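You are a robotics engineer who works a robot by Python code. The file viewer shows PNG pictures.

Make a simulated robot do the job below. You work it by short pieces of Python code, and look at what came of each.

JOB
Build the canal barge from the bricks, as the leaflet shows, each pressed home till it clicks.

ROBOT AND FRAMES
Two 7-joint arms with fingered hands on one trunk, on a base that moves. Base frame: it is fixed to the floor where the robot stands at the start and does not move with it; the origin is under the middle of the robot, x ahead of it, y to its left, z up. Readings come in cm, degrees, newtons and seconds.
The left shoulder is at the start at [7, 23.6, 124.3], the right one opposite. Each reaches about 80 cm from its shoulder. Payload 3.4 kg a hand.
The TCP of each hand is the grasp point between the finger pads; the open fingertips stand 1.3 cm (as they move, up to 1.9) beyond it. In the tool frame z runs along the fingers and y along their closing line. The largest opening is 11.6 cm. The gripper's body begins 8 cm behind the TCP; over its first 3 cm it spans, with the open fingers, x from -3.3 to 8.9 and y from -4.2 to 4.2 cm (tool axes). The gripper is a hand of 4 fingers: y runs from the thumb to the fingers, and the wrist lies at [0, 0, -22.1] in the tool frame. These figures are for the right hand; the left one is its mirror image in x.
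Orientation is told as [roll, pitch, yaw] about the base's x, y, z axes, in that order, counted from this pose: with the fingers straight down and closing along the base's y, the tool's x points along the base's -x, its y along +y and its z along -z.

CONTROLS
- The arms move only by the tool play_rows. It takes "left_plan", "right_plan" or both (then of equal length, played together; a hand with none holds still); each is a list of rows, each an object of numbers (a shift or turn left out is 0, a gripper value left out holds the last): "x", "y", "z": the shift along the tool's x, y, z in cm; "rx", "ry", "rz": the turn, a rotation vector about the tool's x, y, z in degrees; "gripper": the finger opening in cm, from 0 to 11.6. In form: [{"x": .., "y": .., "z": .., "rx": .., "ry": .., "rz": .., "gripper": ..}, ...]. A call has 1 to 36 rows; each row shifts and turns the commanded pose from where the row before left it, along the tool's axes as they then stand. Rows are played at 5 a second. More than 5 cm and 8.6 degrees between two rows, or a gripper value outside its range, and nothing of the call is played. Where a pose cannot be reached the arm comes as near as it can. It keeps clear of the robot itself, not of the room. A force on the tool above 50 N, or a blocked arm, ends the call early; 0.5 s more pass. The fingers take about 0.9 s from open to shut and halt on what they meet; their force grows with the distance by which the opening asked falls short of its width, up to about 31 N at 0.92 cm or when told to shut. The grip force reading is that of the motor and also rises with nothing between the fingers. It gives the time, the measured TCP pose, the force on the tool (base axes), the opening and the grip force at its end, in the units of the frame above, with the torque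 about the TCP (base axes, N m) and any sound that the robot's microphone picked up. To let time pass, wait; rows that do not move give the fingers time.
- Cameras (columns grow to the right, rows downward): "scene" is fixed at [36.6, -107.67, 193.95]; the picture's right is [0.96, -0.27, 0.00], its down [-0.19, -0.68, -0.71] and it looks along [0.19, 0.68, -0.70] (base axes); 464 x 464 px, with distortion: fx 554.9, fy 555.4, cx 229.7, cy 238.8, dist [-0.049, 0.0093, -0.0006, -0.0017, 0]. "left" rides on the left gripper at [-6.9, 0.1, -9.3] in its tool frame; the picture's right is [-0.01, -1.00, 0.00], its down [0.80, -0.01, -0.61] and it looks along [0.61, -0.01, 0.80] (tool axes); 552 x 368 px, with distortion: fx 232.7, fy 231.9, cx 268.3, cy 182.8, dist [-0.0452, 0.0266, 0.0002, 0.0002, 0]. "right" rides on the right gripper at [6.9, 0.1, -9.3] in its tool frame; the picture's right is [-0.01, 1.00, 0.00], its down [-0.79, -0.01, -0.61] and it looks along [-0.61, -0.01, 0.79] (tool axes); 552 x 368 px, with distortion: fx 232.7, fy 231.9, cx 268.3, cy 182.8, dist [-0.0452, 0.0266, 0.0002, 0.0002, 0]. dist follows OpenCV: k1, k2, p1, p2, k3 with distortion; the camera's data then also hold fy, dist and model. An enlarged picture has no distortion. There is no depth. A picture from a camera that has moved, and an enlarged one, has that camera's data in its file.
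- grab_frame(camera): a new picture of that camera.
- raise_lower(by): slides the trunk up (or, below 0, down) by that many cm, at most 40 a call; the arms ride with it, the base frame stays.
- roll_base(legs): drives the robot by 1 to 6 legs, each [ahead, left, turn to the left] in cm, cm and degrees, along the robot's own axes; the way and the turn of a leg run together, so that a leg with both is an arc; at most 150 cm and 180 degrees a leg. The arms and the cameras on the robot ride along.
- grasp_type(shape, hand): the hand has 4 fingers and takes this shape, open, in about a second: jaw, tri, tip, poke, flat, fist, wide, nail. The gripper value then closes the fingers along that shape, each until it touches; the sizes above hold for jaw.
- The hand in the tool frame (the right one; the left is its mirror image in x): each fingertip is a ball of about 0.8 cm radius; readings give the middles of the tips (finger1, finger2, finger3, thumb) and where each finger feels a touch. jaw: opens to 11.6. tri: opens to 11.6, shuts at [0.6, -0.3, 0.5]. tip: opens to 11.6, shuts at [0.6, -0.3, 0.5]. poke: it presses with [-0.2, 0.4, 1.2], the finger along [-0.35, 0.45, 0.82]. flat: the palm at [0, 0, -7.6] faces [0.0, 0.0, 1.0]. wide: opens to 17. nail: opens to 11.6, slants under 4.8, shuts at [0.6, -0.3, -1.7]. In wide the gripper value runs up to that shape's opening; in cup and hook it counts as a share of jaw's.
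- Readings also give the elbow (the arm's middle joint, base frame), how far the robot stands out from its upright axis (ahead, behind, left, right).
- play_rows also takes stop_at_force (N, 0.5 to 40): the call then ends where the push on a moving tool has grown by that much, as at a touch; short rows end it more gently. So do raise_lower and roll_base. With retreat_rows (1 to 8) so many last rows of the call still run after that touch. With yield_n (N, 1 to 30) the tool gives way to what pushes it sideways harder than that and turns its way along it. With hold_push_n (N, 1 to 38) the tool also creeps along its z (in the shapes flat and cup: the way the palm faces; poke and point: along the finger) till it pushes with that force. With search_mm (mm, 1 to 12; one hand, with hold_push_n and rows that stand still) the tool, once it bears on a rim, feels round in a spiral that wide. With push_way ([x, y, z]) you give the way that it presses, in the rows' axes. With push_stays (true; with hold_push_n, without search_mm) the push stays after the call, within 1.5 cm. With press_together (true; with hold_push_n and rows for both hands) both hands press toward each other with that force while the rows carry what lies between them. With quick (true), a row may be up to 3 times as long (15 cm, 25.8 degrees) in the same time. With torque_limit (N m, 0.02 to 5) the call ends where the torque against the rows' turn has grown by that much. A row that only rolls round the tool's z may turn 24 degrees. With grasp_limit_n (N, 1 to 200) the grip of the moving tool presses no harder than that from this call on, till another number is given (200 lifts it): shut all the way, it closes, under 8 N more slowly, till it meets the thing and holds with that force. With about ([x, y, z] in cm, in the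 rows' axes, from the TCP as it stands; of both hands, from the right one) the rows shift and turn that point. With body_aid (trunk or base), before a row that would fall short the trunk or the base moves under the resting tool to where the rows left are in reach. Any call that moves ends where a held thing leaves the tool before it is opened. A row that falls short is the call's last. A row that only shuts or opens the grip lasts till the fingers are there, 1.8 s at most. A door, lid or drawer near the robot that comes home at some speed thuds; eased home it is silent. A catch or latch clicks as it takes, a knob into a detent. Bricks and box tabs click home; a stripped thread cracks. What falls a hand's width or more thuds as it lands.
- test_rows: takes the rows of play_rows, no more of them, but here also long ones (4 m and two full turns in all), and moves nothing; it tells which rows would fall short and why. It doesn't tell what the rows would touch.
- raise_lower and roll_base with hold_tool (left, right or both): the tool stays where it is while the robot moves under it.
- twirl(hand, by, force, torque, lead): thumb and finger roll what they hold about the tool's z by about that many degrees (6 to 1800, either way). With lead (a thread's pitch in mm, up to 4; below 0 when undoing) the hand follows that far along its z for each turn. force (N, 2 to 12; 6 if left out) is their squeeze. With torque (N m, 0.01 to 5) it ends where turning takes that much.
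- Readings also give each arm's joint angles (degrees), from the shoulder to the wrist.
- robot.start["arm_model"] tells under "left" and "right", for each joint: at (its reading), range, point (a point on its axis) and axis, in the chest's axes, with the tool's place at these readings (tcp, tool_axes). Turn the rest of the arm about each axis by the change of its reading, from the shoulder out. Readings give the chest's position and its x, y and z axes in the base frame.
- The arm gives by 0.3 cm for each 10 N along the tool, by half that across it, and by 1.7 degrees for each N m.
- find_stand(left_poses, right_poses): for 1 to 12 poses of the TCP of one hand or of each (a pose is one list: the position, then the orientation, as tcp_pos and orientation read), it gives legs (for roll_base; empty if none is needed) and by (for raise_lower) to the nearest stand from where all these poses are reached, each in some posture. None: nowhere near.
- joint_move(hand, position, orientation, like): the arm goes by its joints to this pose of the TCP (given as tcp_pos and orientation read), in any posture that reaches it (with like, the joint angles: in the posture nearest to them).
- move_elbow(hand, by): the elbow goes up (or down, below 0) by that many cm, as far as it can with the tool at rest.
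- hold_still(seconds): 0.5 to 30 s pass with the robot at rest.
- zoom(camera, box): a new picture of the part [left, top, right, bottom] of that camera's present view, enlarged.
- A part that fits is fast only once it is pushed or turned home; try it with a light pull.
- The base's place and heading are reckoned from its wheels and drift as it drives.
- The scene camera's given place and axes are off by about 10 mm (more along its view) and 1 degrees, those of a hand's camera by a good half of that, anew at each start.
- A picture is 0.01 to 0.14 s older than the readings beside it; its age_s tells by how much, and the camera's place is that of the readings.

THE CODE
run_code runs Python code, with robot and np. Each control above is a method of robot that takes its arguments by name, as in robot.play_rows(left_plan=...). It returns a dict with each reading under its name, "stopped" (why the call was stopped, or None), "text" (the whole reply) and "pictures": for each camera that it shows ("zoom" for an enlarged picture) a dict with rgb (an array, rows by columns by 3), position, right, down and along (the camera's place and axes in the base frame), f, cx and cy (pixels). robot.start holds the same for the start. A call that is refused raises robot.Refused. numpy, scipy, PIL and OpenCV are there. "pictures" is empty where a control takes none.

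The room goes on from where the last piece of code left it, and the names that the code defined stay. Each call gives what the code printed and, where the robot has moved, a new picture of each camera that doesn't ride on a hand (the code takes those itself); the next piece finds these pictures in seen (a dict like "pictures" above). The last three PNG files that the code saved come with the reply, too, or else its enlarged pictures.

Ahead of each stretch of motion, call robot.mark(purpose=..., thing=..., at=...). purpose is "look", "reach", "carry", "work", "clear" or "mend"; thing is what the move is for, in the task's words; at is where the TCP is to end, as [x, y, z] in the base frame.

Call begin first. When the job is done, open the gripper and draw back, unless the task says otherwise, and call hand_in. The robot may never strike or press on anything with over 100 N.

Request:
begin()

```text
The code runs in /workdir/runs/start0.
time_s: 0.0
left_tcp_pos: [54.89, 15.43, 112.83]
left_orientation: [0.0, 0.0, 0.0]
left_contact_force: [0.6, 0.1, -0.4]
left_wrist_torque: [0.04, 0.0, -0.01]
left_finger_gap: 11.58
left_grip_force: 0.2
left_shape: jaw
left_fingertips: [[-1.94, 6.6, 0.48], [1.94, 6.65, 0.47], [1.91, -6.52, 0.47], [-1.9, -6.54, 0.59]]
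left_joint angles: [102.4, 30.7, -89.9, 75.8, -81.3, 98.7, -44.2]
left_elbow: [31.38, 35.09, 129.66]
right_tcp_pos: [40.63, -17.25, 112.3]
right_orientation: [0.1, 0.0, 0.0]
right_contact_force: [-0.1, -0.1, 0.2]
right_wrist_torque: [-0.03, 0.0, 0.02]
right_finger_gap: 11.59
right_grip_force: 0.1
right_shape: jaw
right_fingertips: [[1.9, 6.66, 0.52], [-1.95, 6.6, 0.44], [-1.82, -6.57, 0.43], [1.84, -6.57, 0.48]]
right_joint angles: [77.1, 46.4, -57.1, 116.9, -87.5, 114.8, 158.5]
right_elbow: [27.33, -41.81, 121.26]
trunk travel left (down, up): [-75.0, 19.0]
robot x, y, heading: [-0.23, 0.0, 0.2]
stands out: [64.3, 26.3, 41.5, 49.1]
chest position: [0.48, -0.21, 124.76]
chest axes: [[1.0, 0.0, -0.0036], [0.0001, 1.0, 0.0009], [0.0036, -0.0009, 1.0]]
at 0 s; pictures: scene
```

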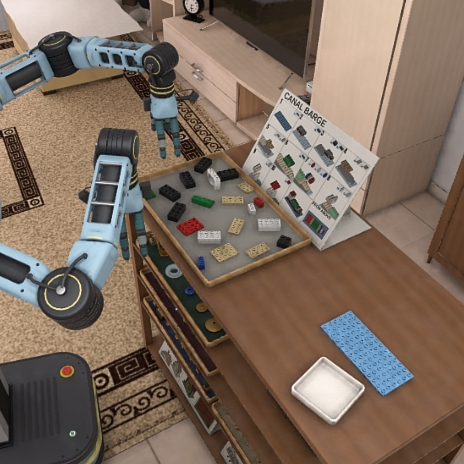

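```python
from PIL import Image
import numpy as np
print(robot.start.keys())
def save(p,name,scale=1):
    im=Image.fromarray(np.asarray(p['rgb']).astype(np.uint8))
    if scale!=1: im=im.resize((int(im.width*scale),int(im.height*scale)),Image.LANCZOS)
    im.save(name)
r=robot.zoom(camera='scene',box=[235,80,390,255]); print(r['text']); save(r['pictures']['zoom'],'z1.png',2)
r=robot.zoom(camera='scene',box=[135,140,315,290]); save(r['pictures']['zoom'],'z2.png',2)
r=robot.zoom(camera='scene',box=[280,295,425,430]); save(r['pictures']['zoom'],'z3.png',2)
print({k:(v if k!='rgb' else v.shape) for k,v in r['pictures']['zoom'].items()})
```

```text
dict_keys(['stopped', 'text', 'time_s', 'left_tcp_pos', 'left_orientation', 'left_contact_force', 'left_wrist_torque', 'left_finger_gap', 'left_grip_force', 'left_shape', 'left_fingertips', 'left_joint angles', 'left_elbow', 'right_tcp_pos', 'right_orientation', 'right_contact_force', 'right_wrist_torque', 'right_finger_gap', 'right_grip_force', 'right_shape', 'right_fingertips', 'right_joint angles', 'right_elbow', 'trunk travel left (down, up)', 'robot x, y, heading', 'stands out', 'chest position', 'chest axes', 'pictures', 'arm_model'])
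2.63 times; it has an f, cx and cy of its own
{'position': array([  36.6 , -107.67,  193.95]), 'right': array([ 0.9619, -0.2732,  0.    ]), 'down': array([-0.1921, -0.6763, -0.7111]), 'along': array([ 0.1943,  0.6841, -0.7031]), 'f': 1742.1, 'cx': -158.2, 'cy': -160.3, 'age_s': 0.135, 'rgb': (464, 464, 3)}
at 0 s; pictures: z1.png, z2.png, z3.png
```

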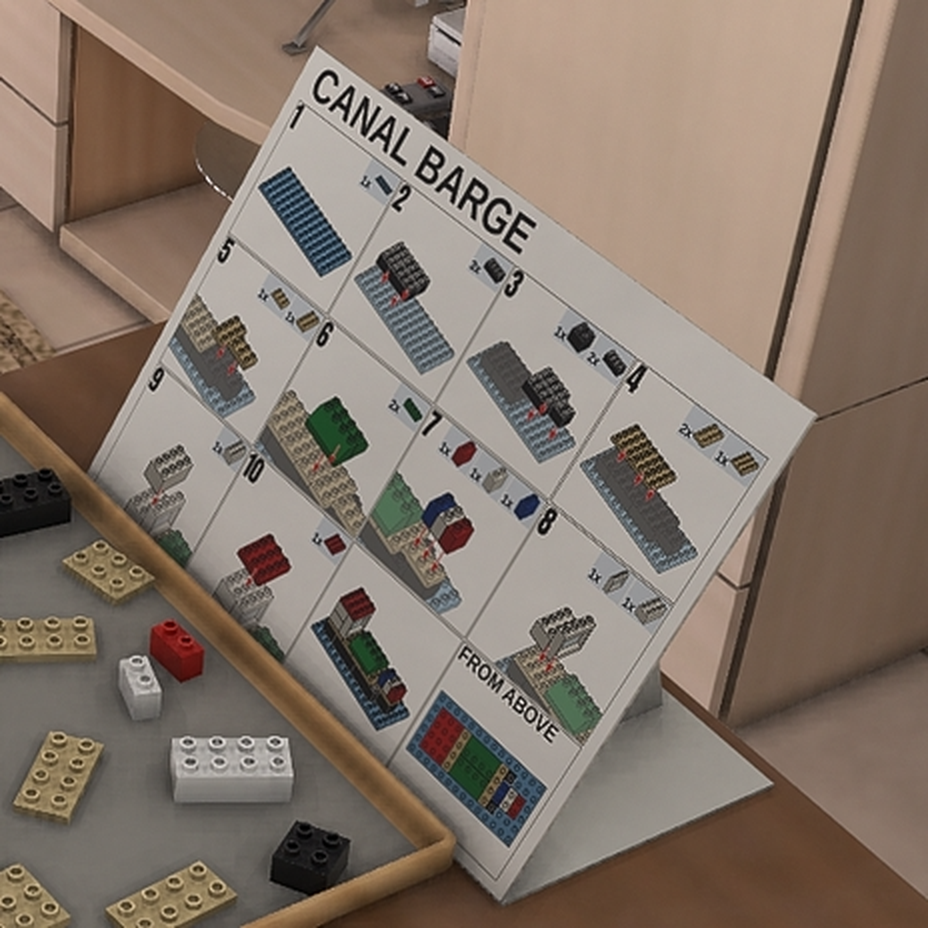

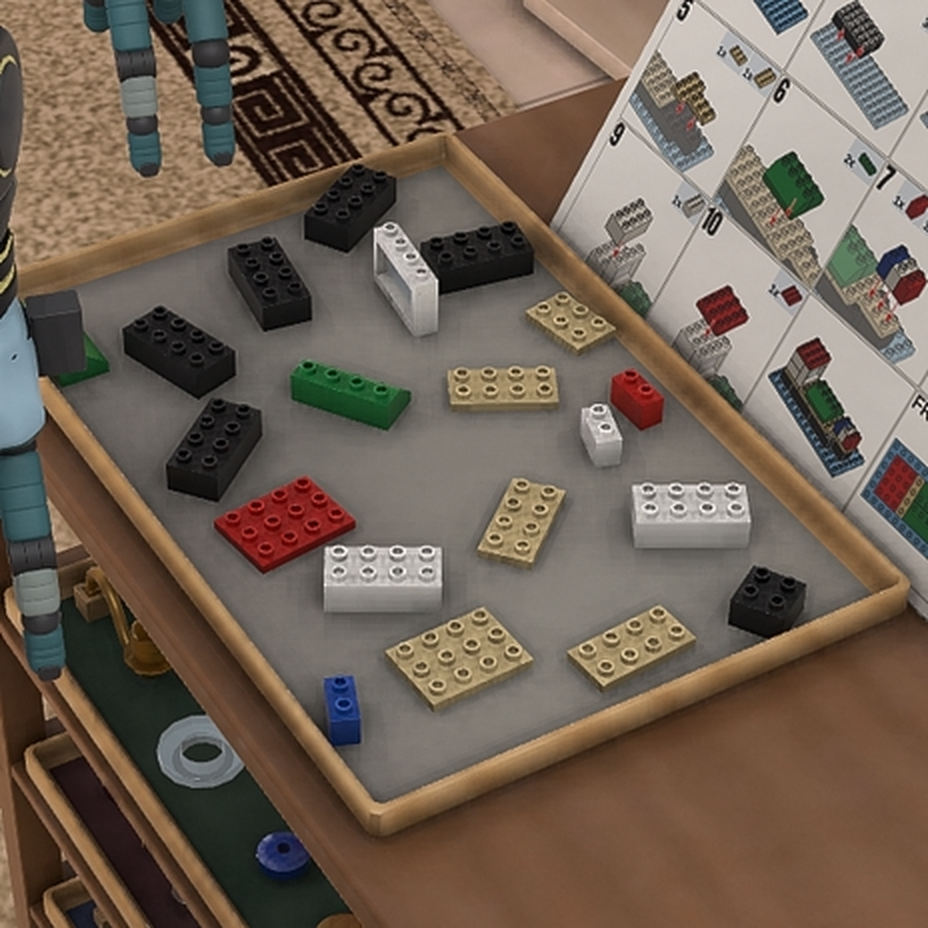

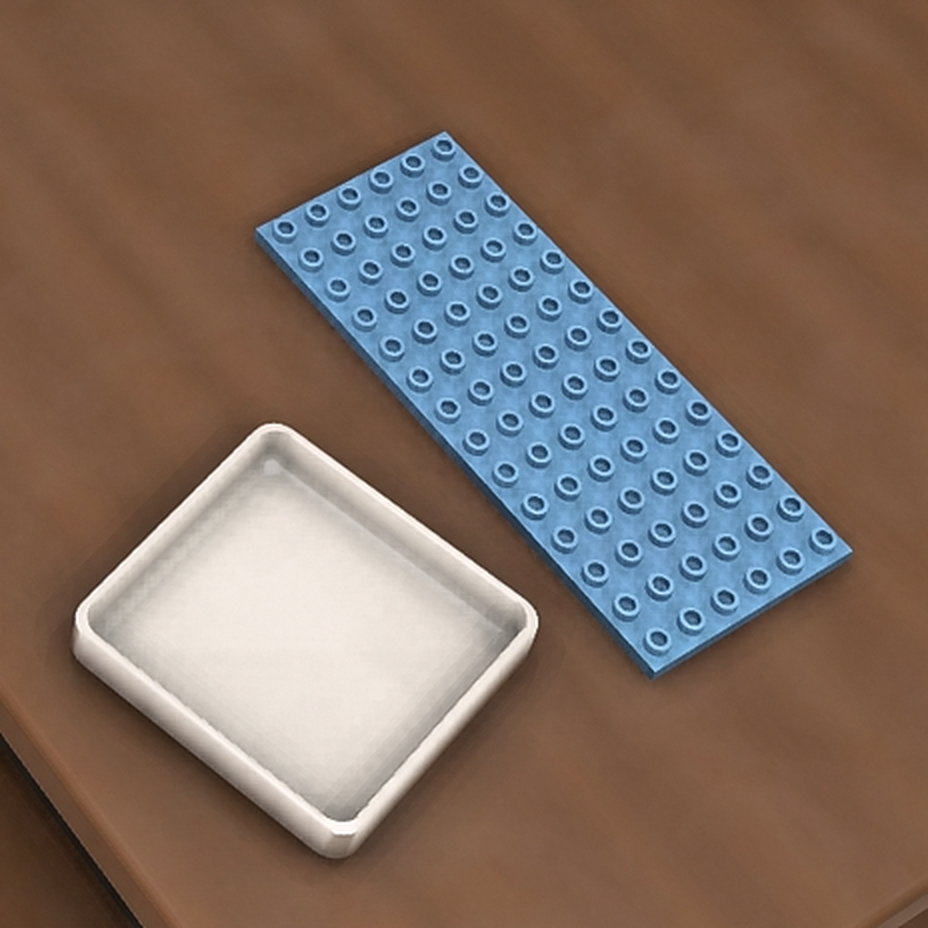

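```python
import cv2
gl=robot.grab_frame(camera='left'); gr=robot.grab_frame(camera='right')
print(gl['text']); 
for g,c in((gl,'left'),(gr,'right')):
    p=g['pictures'][c]; print({k:(v if k!='rgb' else v.shape) for k,v in p.items()}); save(p,c+'.png',2)
print({k:(v if k!='rgb' else v.shape) for k,v in robot.start['pictures']['scene'].items()})
print(robot.start['arm_model'])
```

```text
taken
{'position': array([ 61.67,  15.61, 122.25]), 'right': array([ 1.01e-02, -1.00e+00, -2.00e-04]), 'down': array([-0.7939, -0.0081,  0.608 ]), 'along': array([-0.608 , -0.006 , -0.7939]), 'f': 232.7, 'cx': 268.3, 'cy': 182.8, 'fy': 231.9, 'dist': array([-0.0452,  0.0266,  0.0002,  0.0002,  0.    ]), 'model': 'radial', 'age_s': 0.135, 'rgb': (368, 552, 3)}
{'position': array([ 33.7 , -17.23, 121.67]), 'right': array([0.01  , 1.    , 0.0015]), 'down': array([ 0.7956, -0.0089,  0.6056]), 'along': array([ 0.6056, -0.0049, -0.7957]), 'f': 232.7, 'cx': 268.3, 'cy': 182.8, 'fy': 231.9, 'dist': array([-0.0452,  0.0266,  0.0002,  0.0002,  0.    ]), 'model': 'radial', 'age_s': 0.128, 'rgb': (368, 552, 3)}
{'position': array([  36.6 , -107.67,  193.95]), 'right': array([ 0.9619, -0.2732,  0.    ]), 'down': array([-0.1921, -0.6763, -0.7111]), 'along': array([ 0.1943,  0.6841, -0.7031]), 'f': 554.9, 'cx': 229.7, 'cy': 238.8, 'fy': 555.4, 'dist': array([-0.049 ,  0.0093, -0.0006, -0.0017,  0.    ]), 'model': 'radial', 'age_s': 0.135, 'rgb': (464, 464, 3)}
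{'left': {'at': [102.38, 30.66, -89.89, 75.75, -81.29, 98.7, -44.19], 'range': [[-66.0, 170.0], [-23.0, 147.0], [-147.0, 147.0], [2.0, 144.0], [-164.0, 164.0], [-115.0, 115.0], [-172.0, 172.0]], 'point': [[6.55, 17.03, -0.45], [6.55, 23.72, -0.45], [13.44, 27.9, 1.08], [30.94, 35.2, 4.99], [39.61, 30.35, 6.95], [53.82, 15.73, 10.17], [53.85, 15.73, 4.67]], 'axis': [[0.0, -1.0, 0.0009], [-0.2179, 0.0008, 0.976], [-0.8395, -0.5101, -0.187], [0.2189, -0.0024, -0.9758], [-0.6886, 0.7081, -0.1562], [0.7165, 0.6975, 0.0037], [-0.0062, 0.0011, 1.0]], 'slides': [False, False, False, False, False, False, False], 'tcp': [53.95, 15.71, -11.97], 'tool_axes': [[-1.0, -0.0007, -0.0062], [-0.0007, 1.0, -0.0011], [0.0062, -0.0011, -1.0]]}, 'right': {'at': [77.13, 46.39, -57.1, 116.94, -87.51, 114.84, 158.49], 'range': [[-66.0, 170.0], [-23.0, 147.0], [-147.0, 147.0], [2.0, 144.0], [-164.0, 164.0], [-115.0, 115.0], [-172.0, 172.0]], 'point': [[6.55, -16.81, -0.42], [6.55, -23.5, -0.41], [12.07, -29.44, -1.65], [27.0, -41.65, -3.39], [32.85, -34.54, 0.83], [39.66, -17.11, 9.53], [39.69, -17.11, 4.03]], 'axis': [[0.0, -1.0, 0.0009], [-0.2193, -0.0008, -0.9757], [0.6729, -0.7242, -0.1506], [-0.1996, -0.3738, 0.9058], [0.3301, 0.8447, 0.4214], [-0.9304, 0.3666, -0.0058], [0.006, -0.0007, -1.0]], 'slides': [False, False, False, False, False, False, False], 'tcp': [39.79, -17.13, -12.62], 'tool_axes': [[-1.0, -0.0001, -0.006], [-0.0001, 1.0, -0.0007], [0.006, -0.0007, -1.0]]}}
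at 0 s; pictures: left.png, right.png
```

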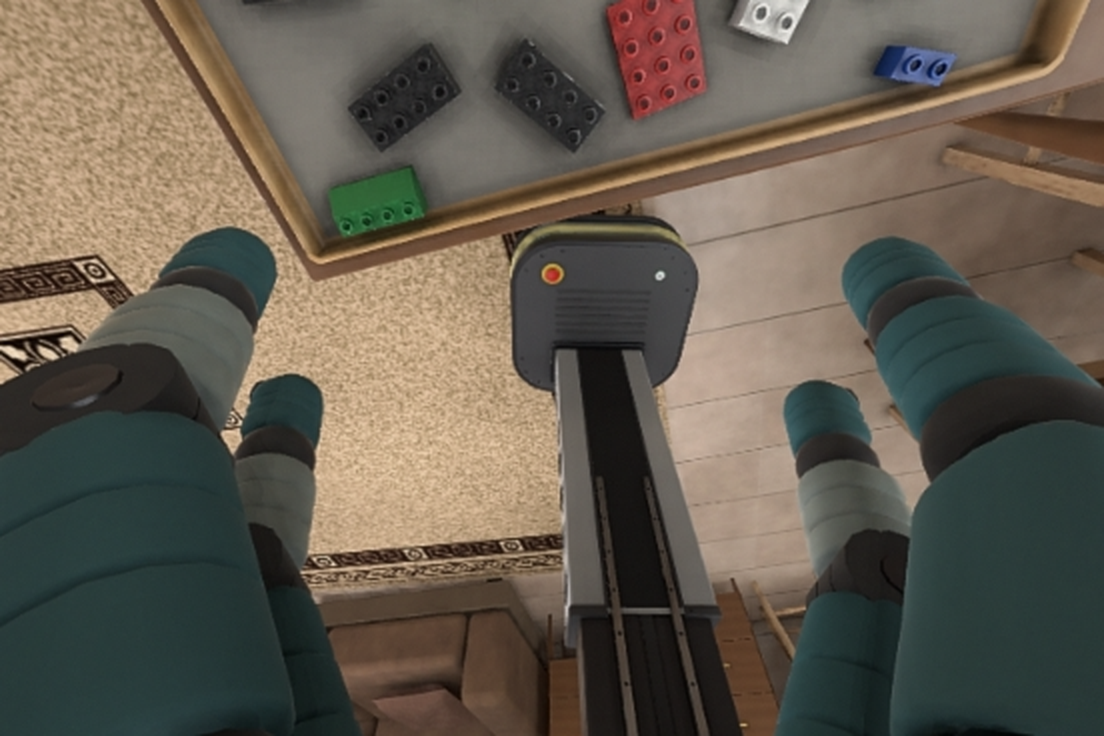

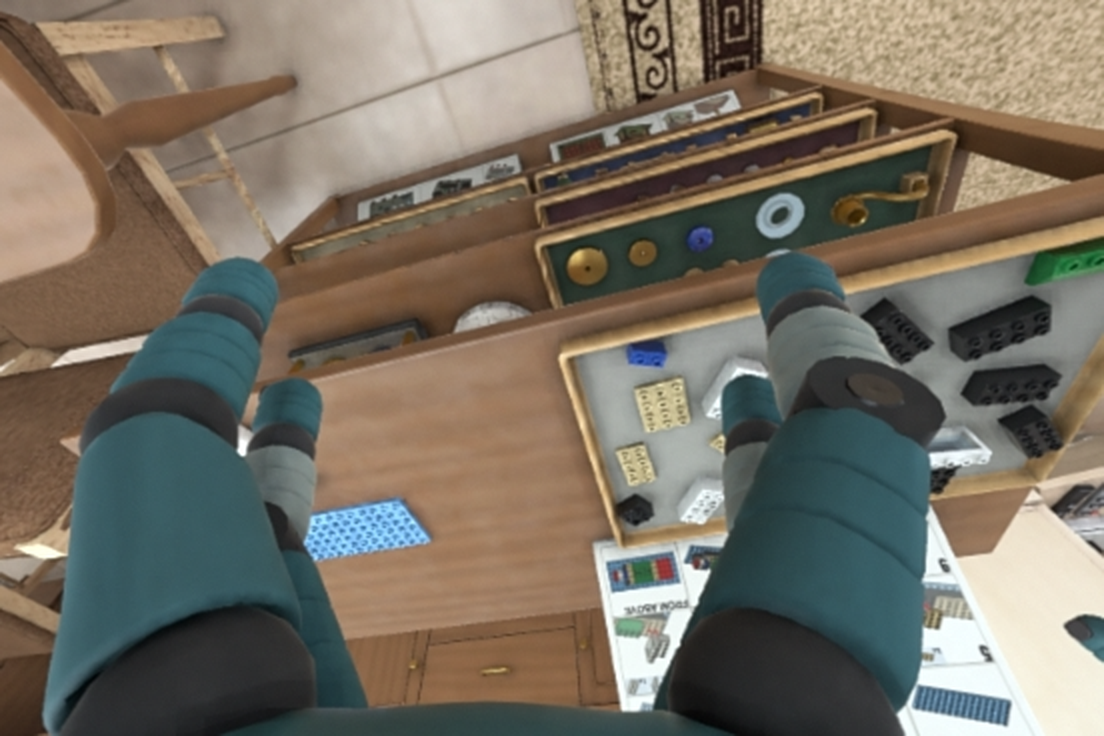

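```python
Z={}
def zoom(cam,box):
    return robot.zoom(camera=cam,box=[float(b) for b in box])['pictures']['zoom']
def proj(p,X):
    X=np.atleast_2d(np.asarray(X,float))-np.asarray(p['position'])
    x=X@np.asarray(p['right']); y=X@np.asarray(p['down']); z=X@np.asarray(p['along'])
    a=x/z; b=y/z
    if 'dist' in p and p['dist'] is not None:
        k1,k2,p1,p2,k3=p['dist']; r2=a*a+b*b; s=1+k1*r2+k2*r2**2+k3*r2**3
        a,b=a*s+2*p1*a*b+p2*(r2+2*a*a), b*s+p1*(r2+2*b*b)+2*p2*a*b
    return np.c_[p['f']*a+p['cx'], p.get('fy',p['f'])*b+p['cy']]
def ray(p,uv):
    uv=np.atleast_2d(np.asarray(uv,float))
    K=np.array([[p['f'],0,p['cx']],[0,p.get('fy',p['f']),p['cy']],[0,0,1]])
    d=np.asarray(p['dist'],float) if 'dist' in p and p['dist'] is not None else np.zeros(5)
    n=cv2.undistortPointsIter(uv.reshape(-1,1,2),K,d,None,None,(3,50,1e-9)).reshape(-1,2)
    return n[:,:1]*np.asarray(p['right'])+n[:,1:]*np.asarray(p['down'])+np.asarray(p['along'])
def onz(p,uv,z):
    d=ray(p,uv); o=np.asarray(p['position']); t=(z-o[2])/d[:,2]
    return o+d*t[:,None]
boxes={'a':[250,90,327,167],'b':[305,120,382,197],'c':[240,135,317,212],'d':[280,175,357,252]}
for k,b in boxes.items():
    Z[k]=zoom('scene',b)
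save(Z['a'],'z1.png',2);save(Z['b'],'z2.png',2);save(Z['c'],'z3.png',2)
```

```text
at 0 s; pictures: z1.png, z2.png, z3.png
```

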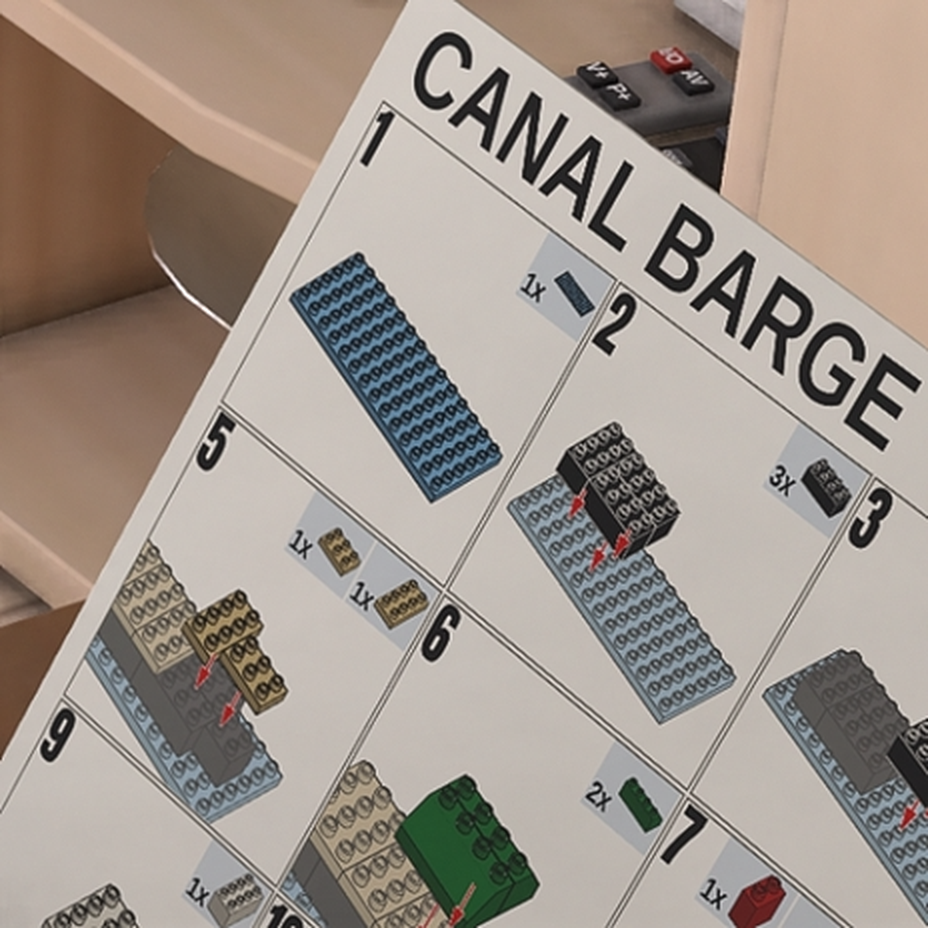

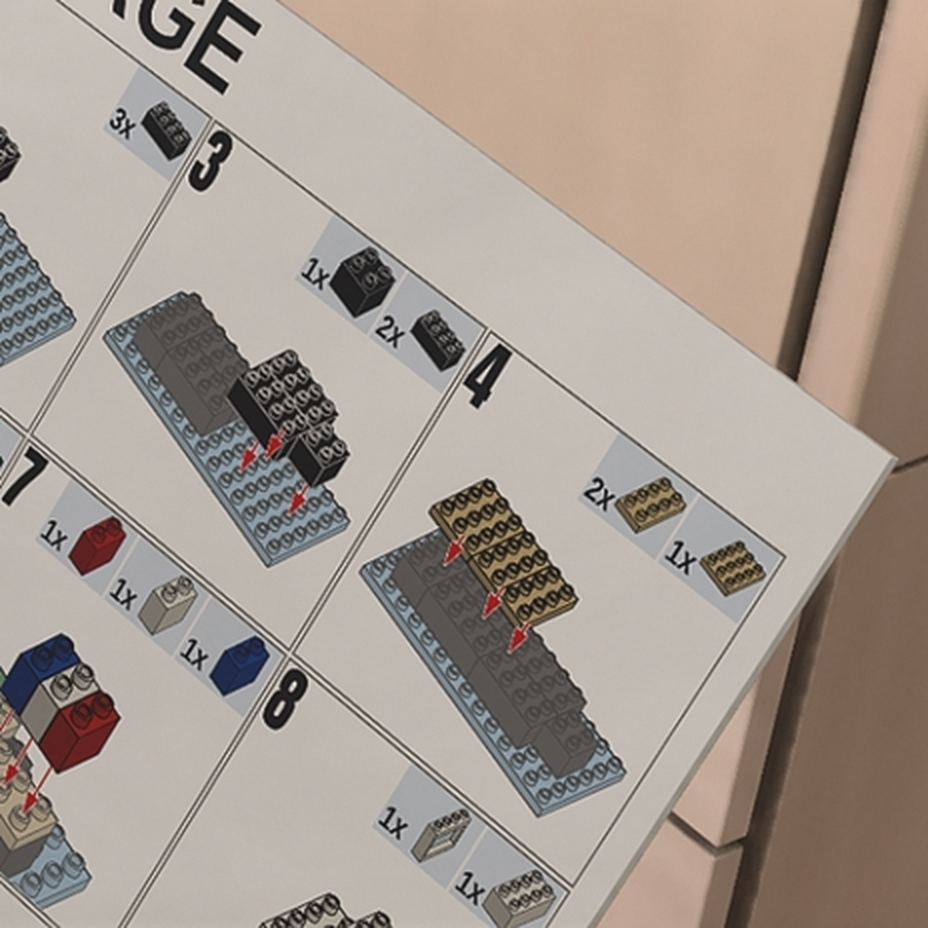

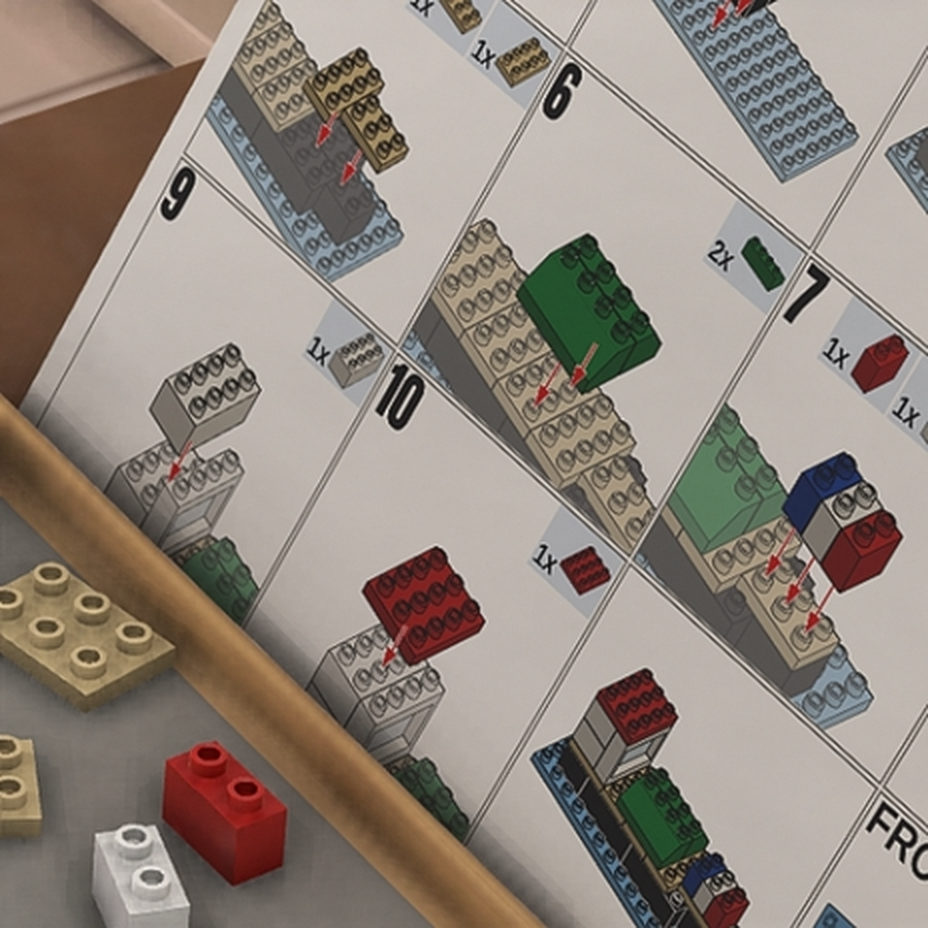

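```python
sc=robot.start['pictures']['scene']
def norm(p,uv):
    d=ray(p,uv); 
    return np.c_[d@np.asarray(sc['right']),d@np.asarray(sc['down'])]/(d@np.asarray(sc['along']))[:,None]
def px2(u): return (np.array(u,float)+0.5)/2-0.5
pts=[('a',(383,101),(0,0)),('b',(784,556),(4,0)),('c',(186,158),(0,2)),('b',(571,886),(4,1)),('c',(881,789),(3,2)),('b',(213,119),(2,0)),('c',(399,347),(1,2))]
src=np.array([norm(Z[k],px2(u))[0] for k,u,g in pts]); dst=np.array([g for k,u,g in pts],float)
H,_=cv2.findHomography(dst,src,0)
print(cv2.perspectiveTransform(src.reshape(-1,1,2),np.linalg.inv(H)).reshape(-1,2))
def panel(i,j,S=900,asp=1.0):
    c=cv2.perspectiveTransform(np.array([[[i,j],[i+1,j],[i+1,j+1],[i,j+1]]],float),H)[0]
    d=c[:,:1]*sc['right']+c[:,1:]*sc['down']+sc['along']
    uv=proj(sc,sc['position']+d*100); lo=uv.min(0); hi=uv.max(0); m=(lo+hi)/2; h=max(hi-lo)/2+2
    z=zoom('scene',[m[0]-h,m[1]-h,m[0]+h,m[1]+h])
    K=np.array([[z['f'],0,z['cx']],[0,z['f'],z['cy']],[0,0,1]])
    A=np.array([[1/S,0,i],[0,1/(S*asp),j],[0,0,1]])
    return cv2.warpPerspective(np.asarray(z['rgb']),K@H@A,(S,int(S*asp)),flags=cv2.INTER_CUBIC|cv2.WARP_INVERSE_MAP)
P={}
for n in range(12): P[n+1]=panel(n%4,n//4)
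for n in(2,3,4): Image.fromarray(P[n]).save(f'p{n}.png')
```

```text
[[-2.05895141e-03 -8.93551104e-04]
 [ 4.00219838e+00  2.88943925e-03]
 [ 7.88363387e-03  2.00324859e+00]
 [ 3.99655061e+00  9.93942160e-01]
 [ 3.00351732e+00  2.00583436e+00]
 [ 2.00096366e+00  7.72489538e-04]
 [ 9.91021695e-01  1.99417854e+00]]
at 0 s; pictures: p2.png, p3.png, p4.png
```

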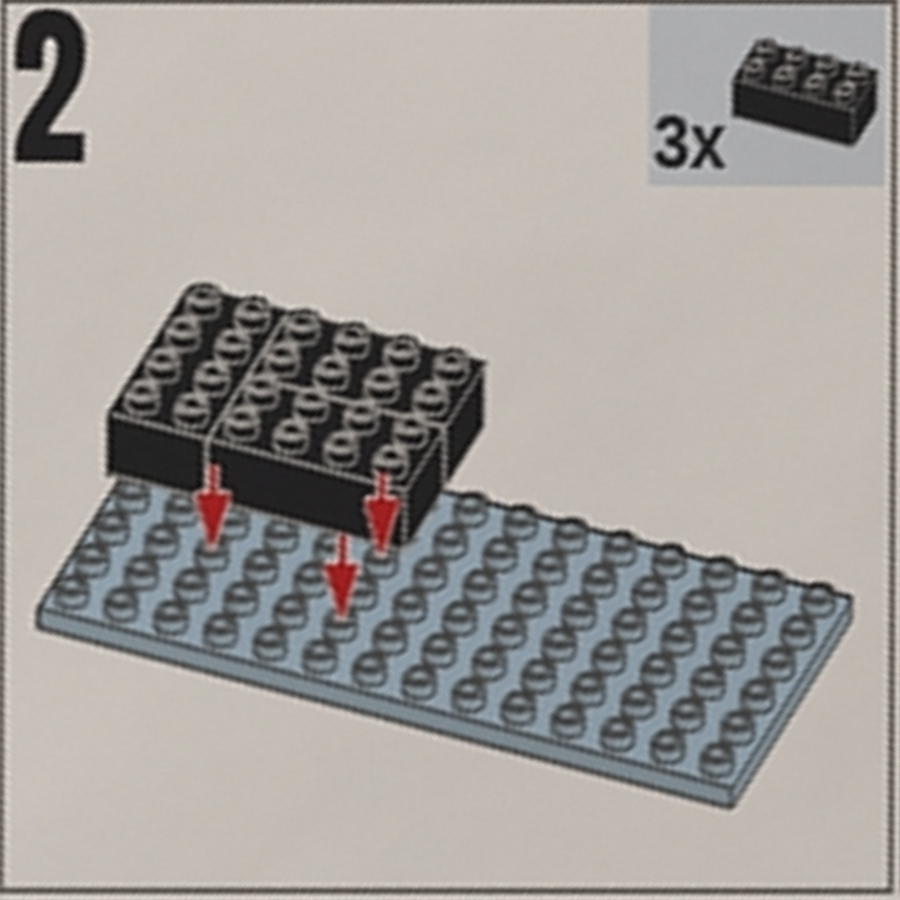

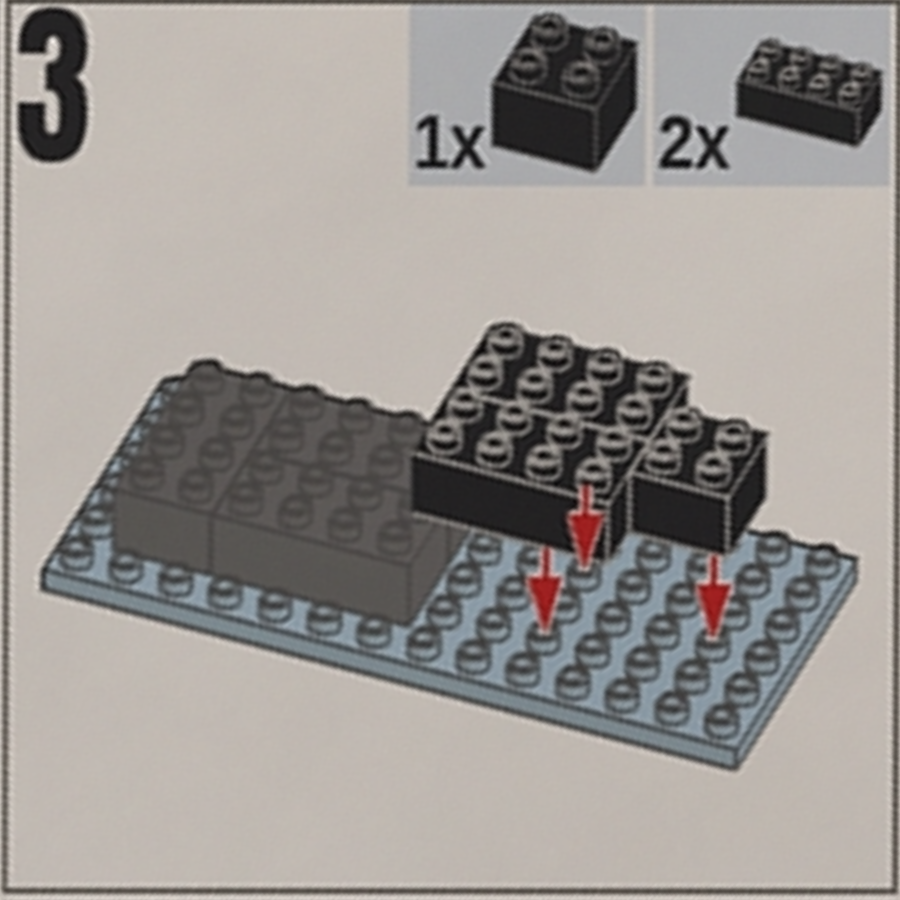

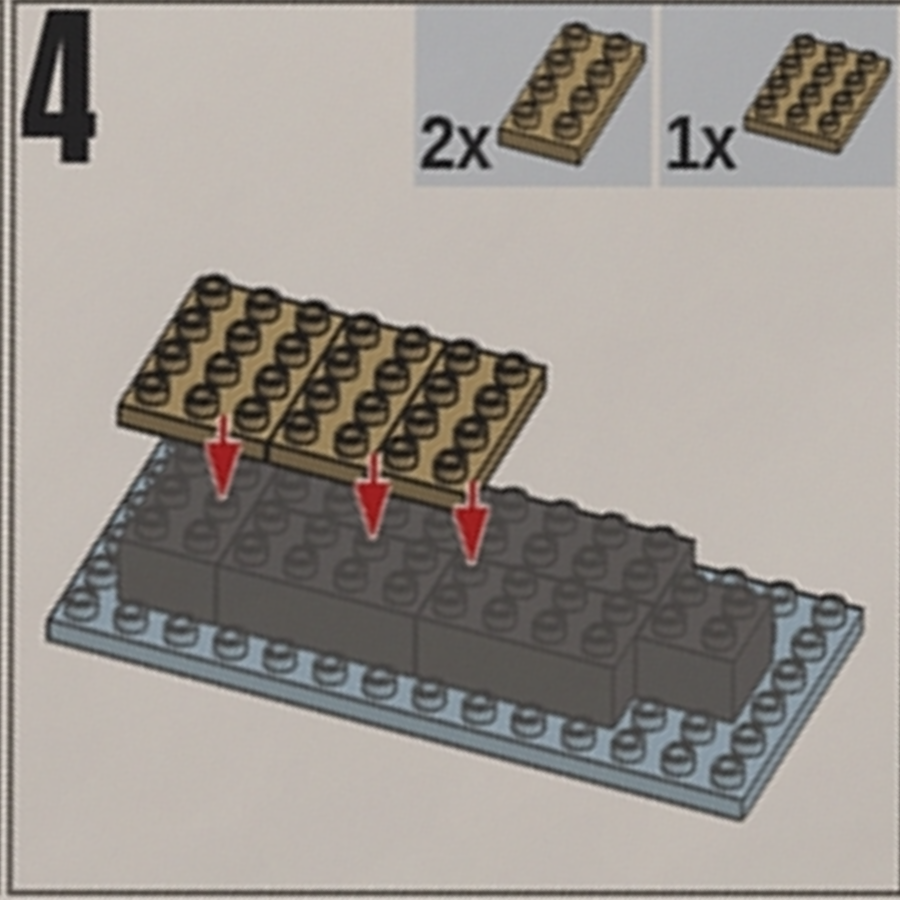

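```python
for n in(5,6,7): Image.fromarray(P[n]).save(f'p{n}.png')
```

```text
at 0 s; pictures: p5.png, p6.png, p7.png
```

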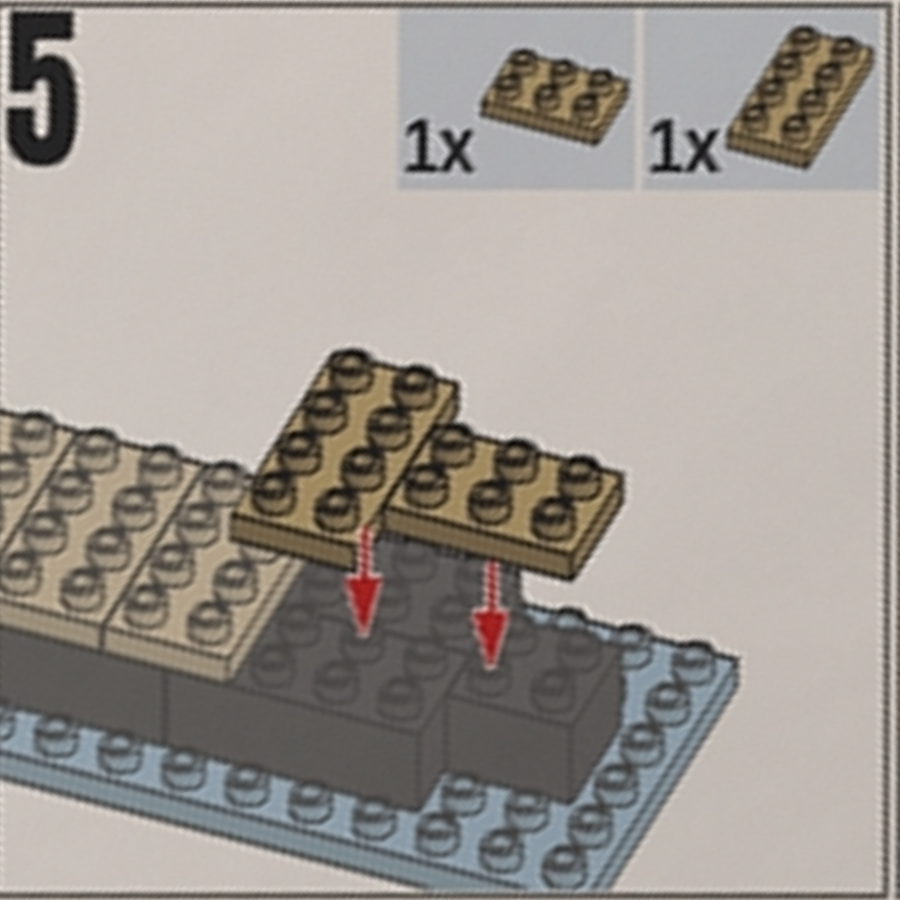

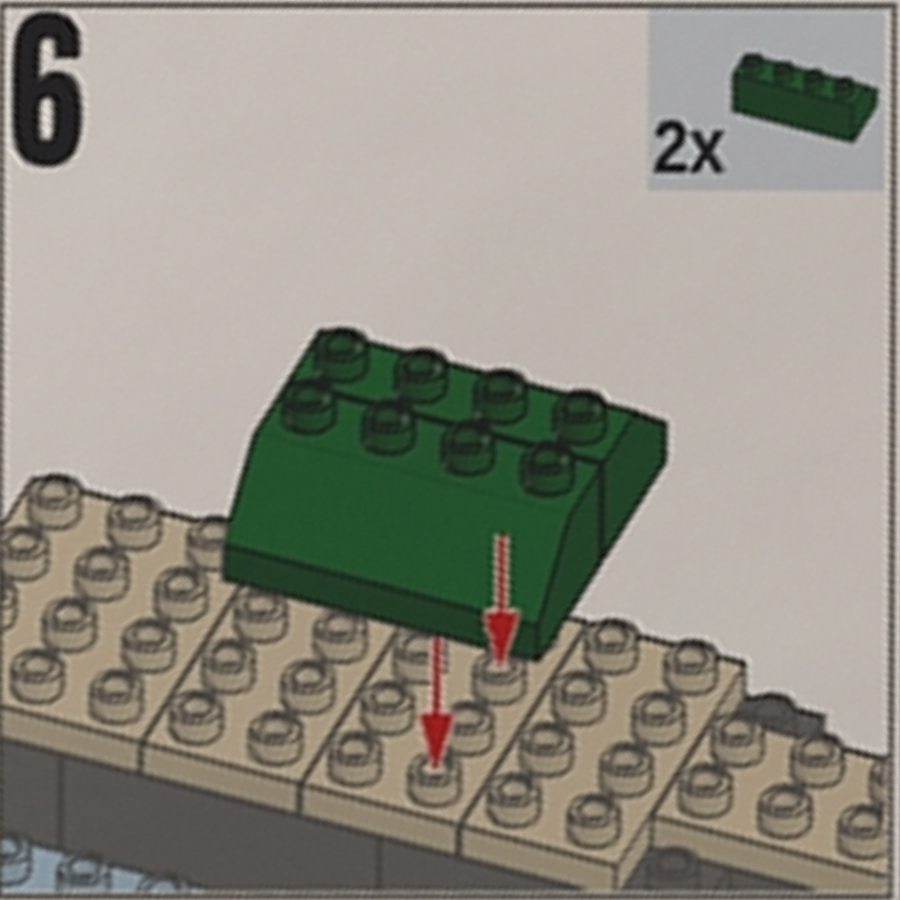

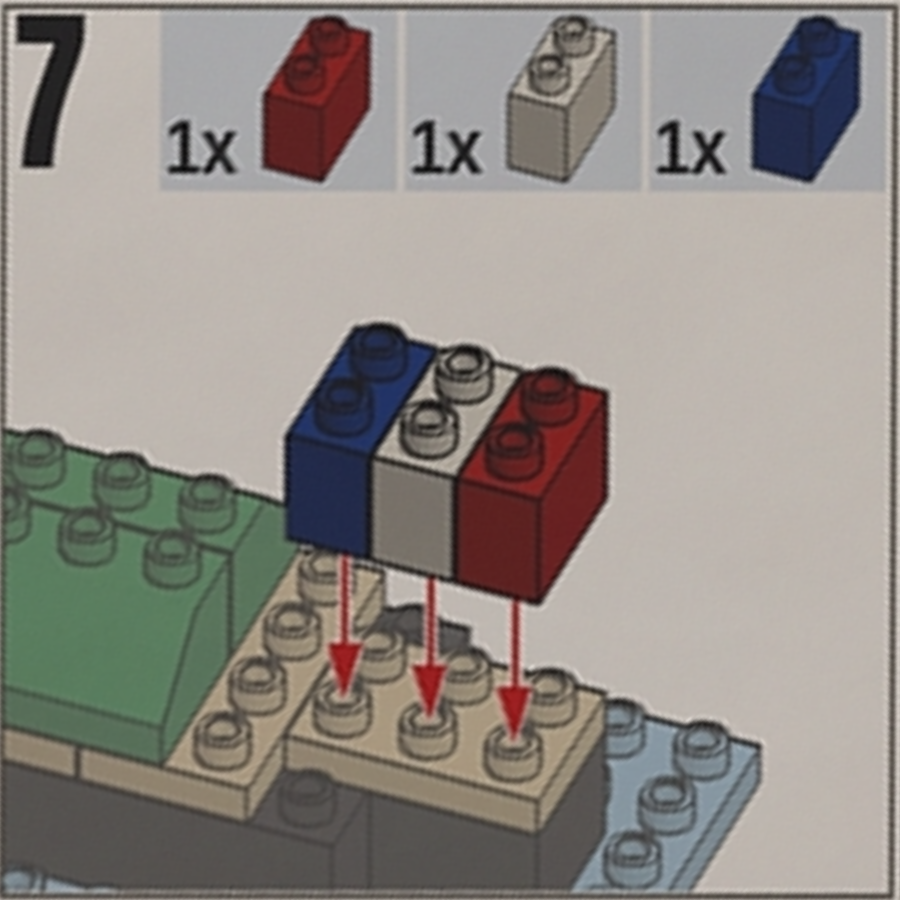

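```python
for n in(8,9,10): Image.fromarray(P[n]).save(f'p{n}.png')
```

```text
at 0 s; pictures: p8.png, p9.png, p10.png
```

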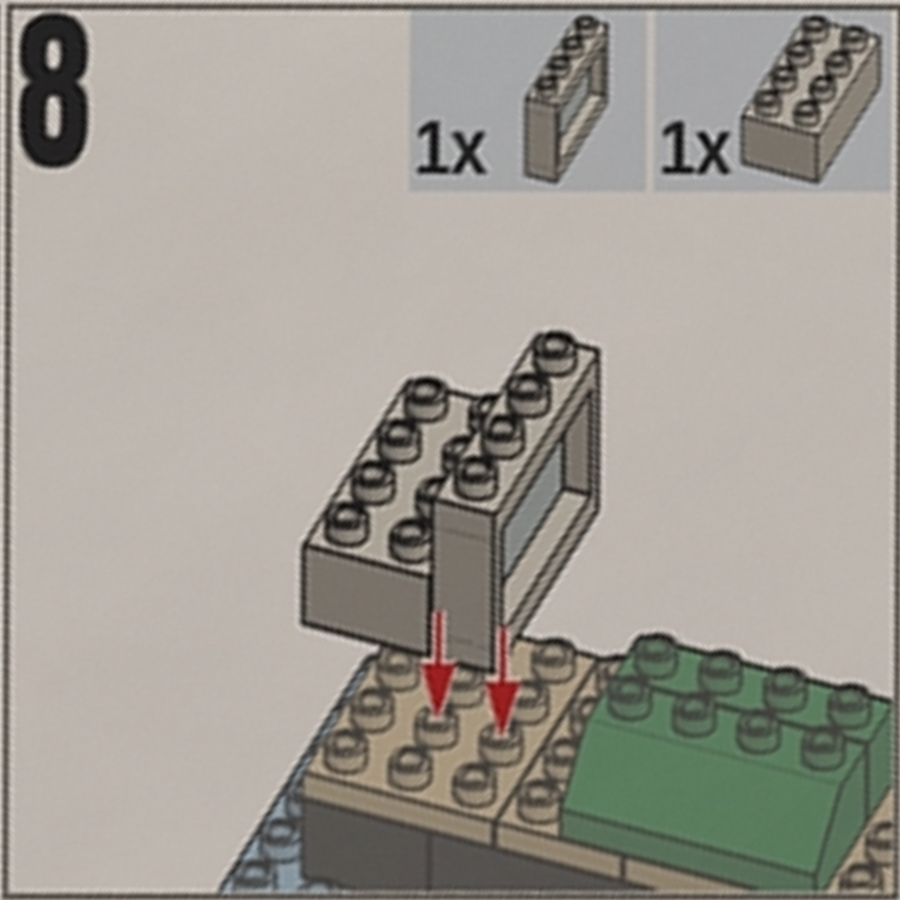

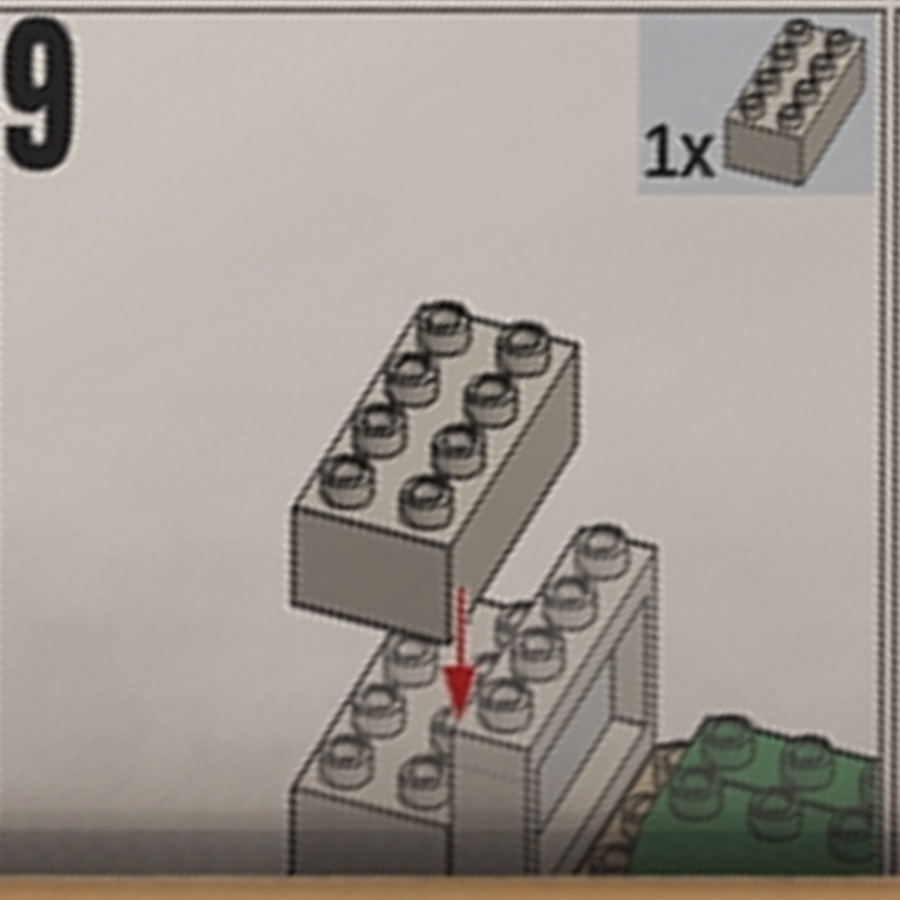

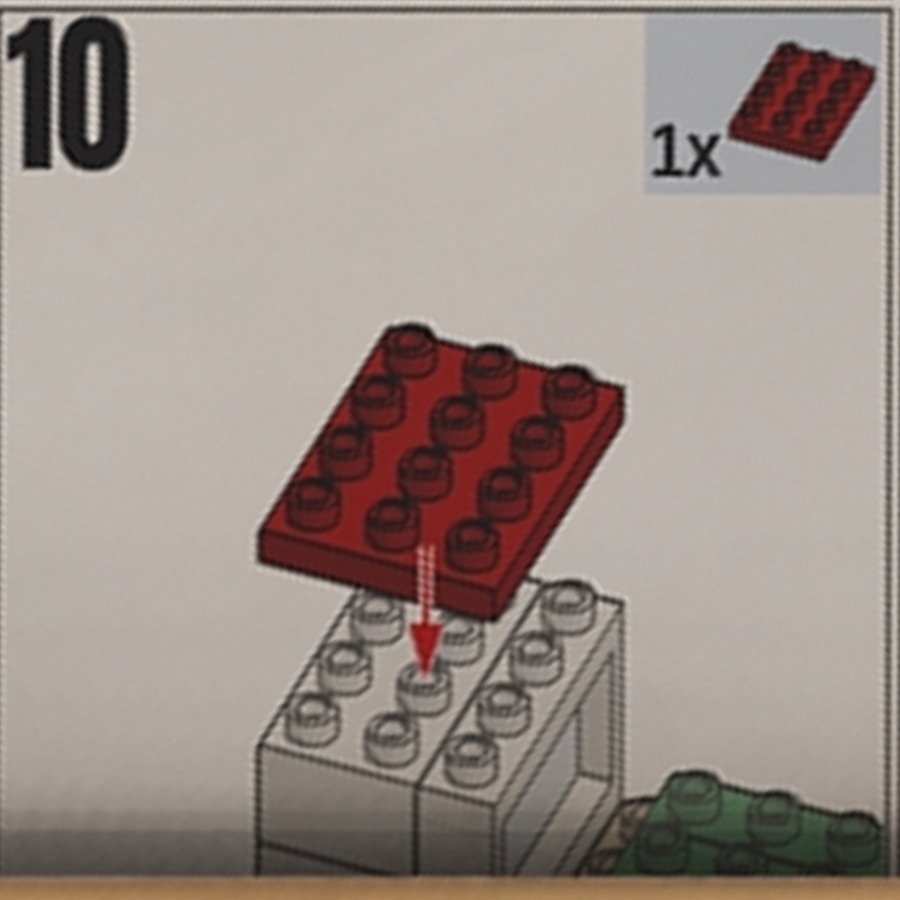

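```python
for n in(1,11,12): Image.fromarray(P[n]).save(f'p{n}.png')
```

```text
at 0 s; pictures: p1.png, p11.png, p12.png
```

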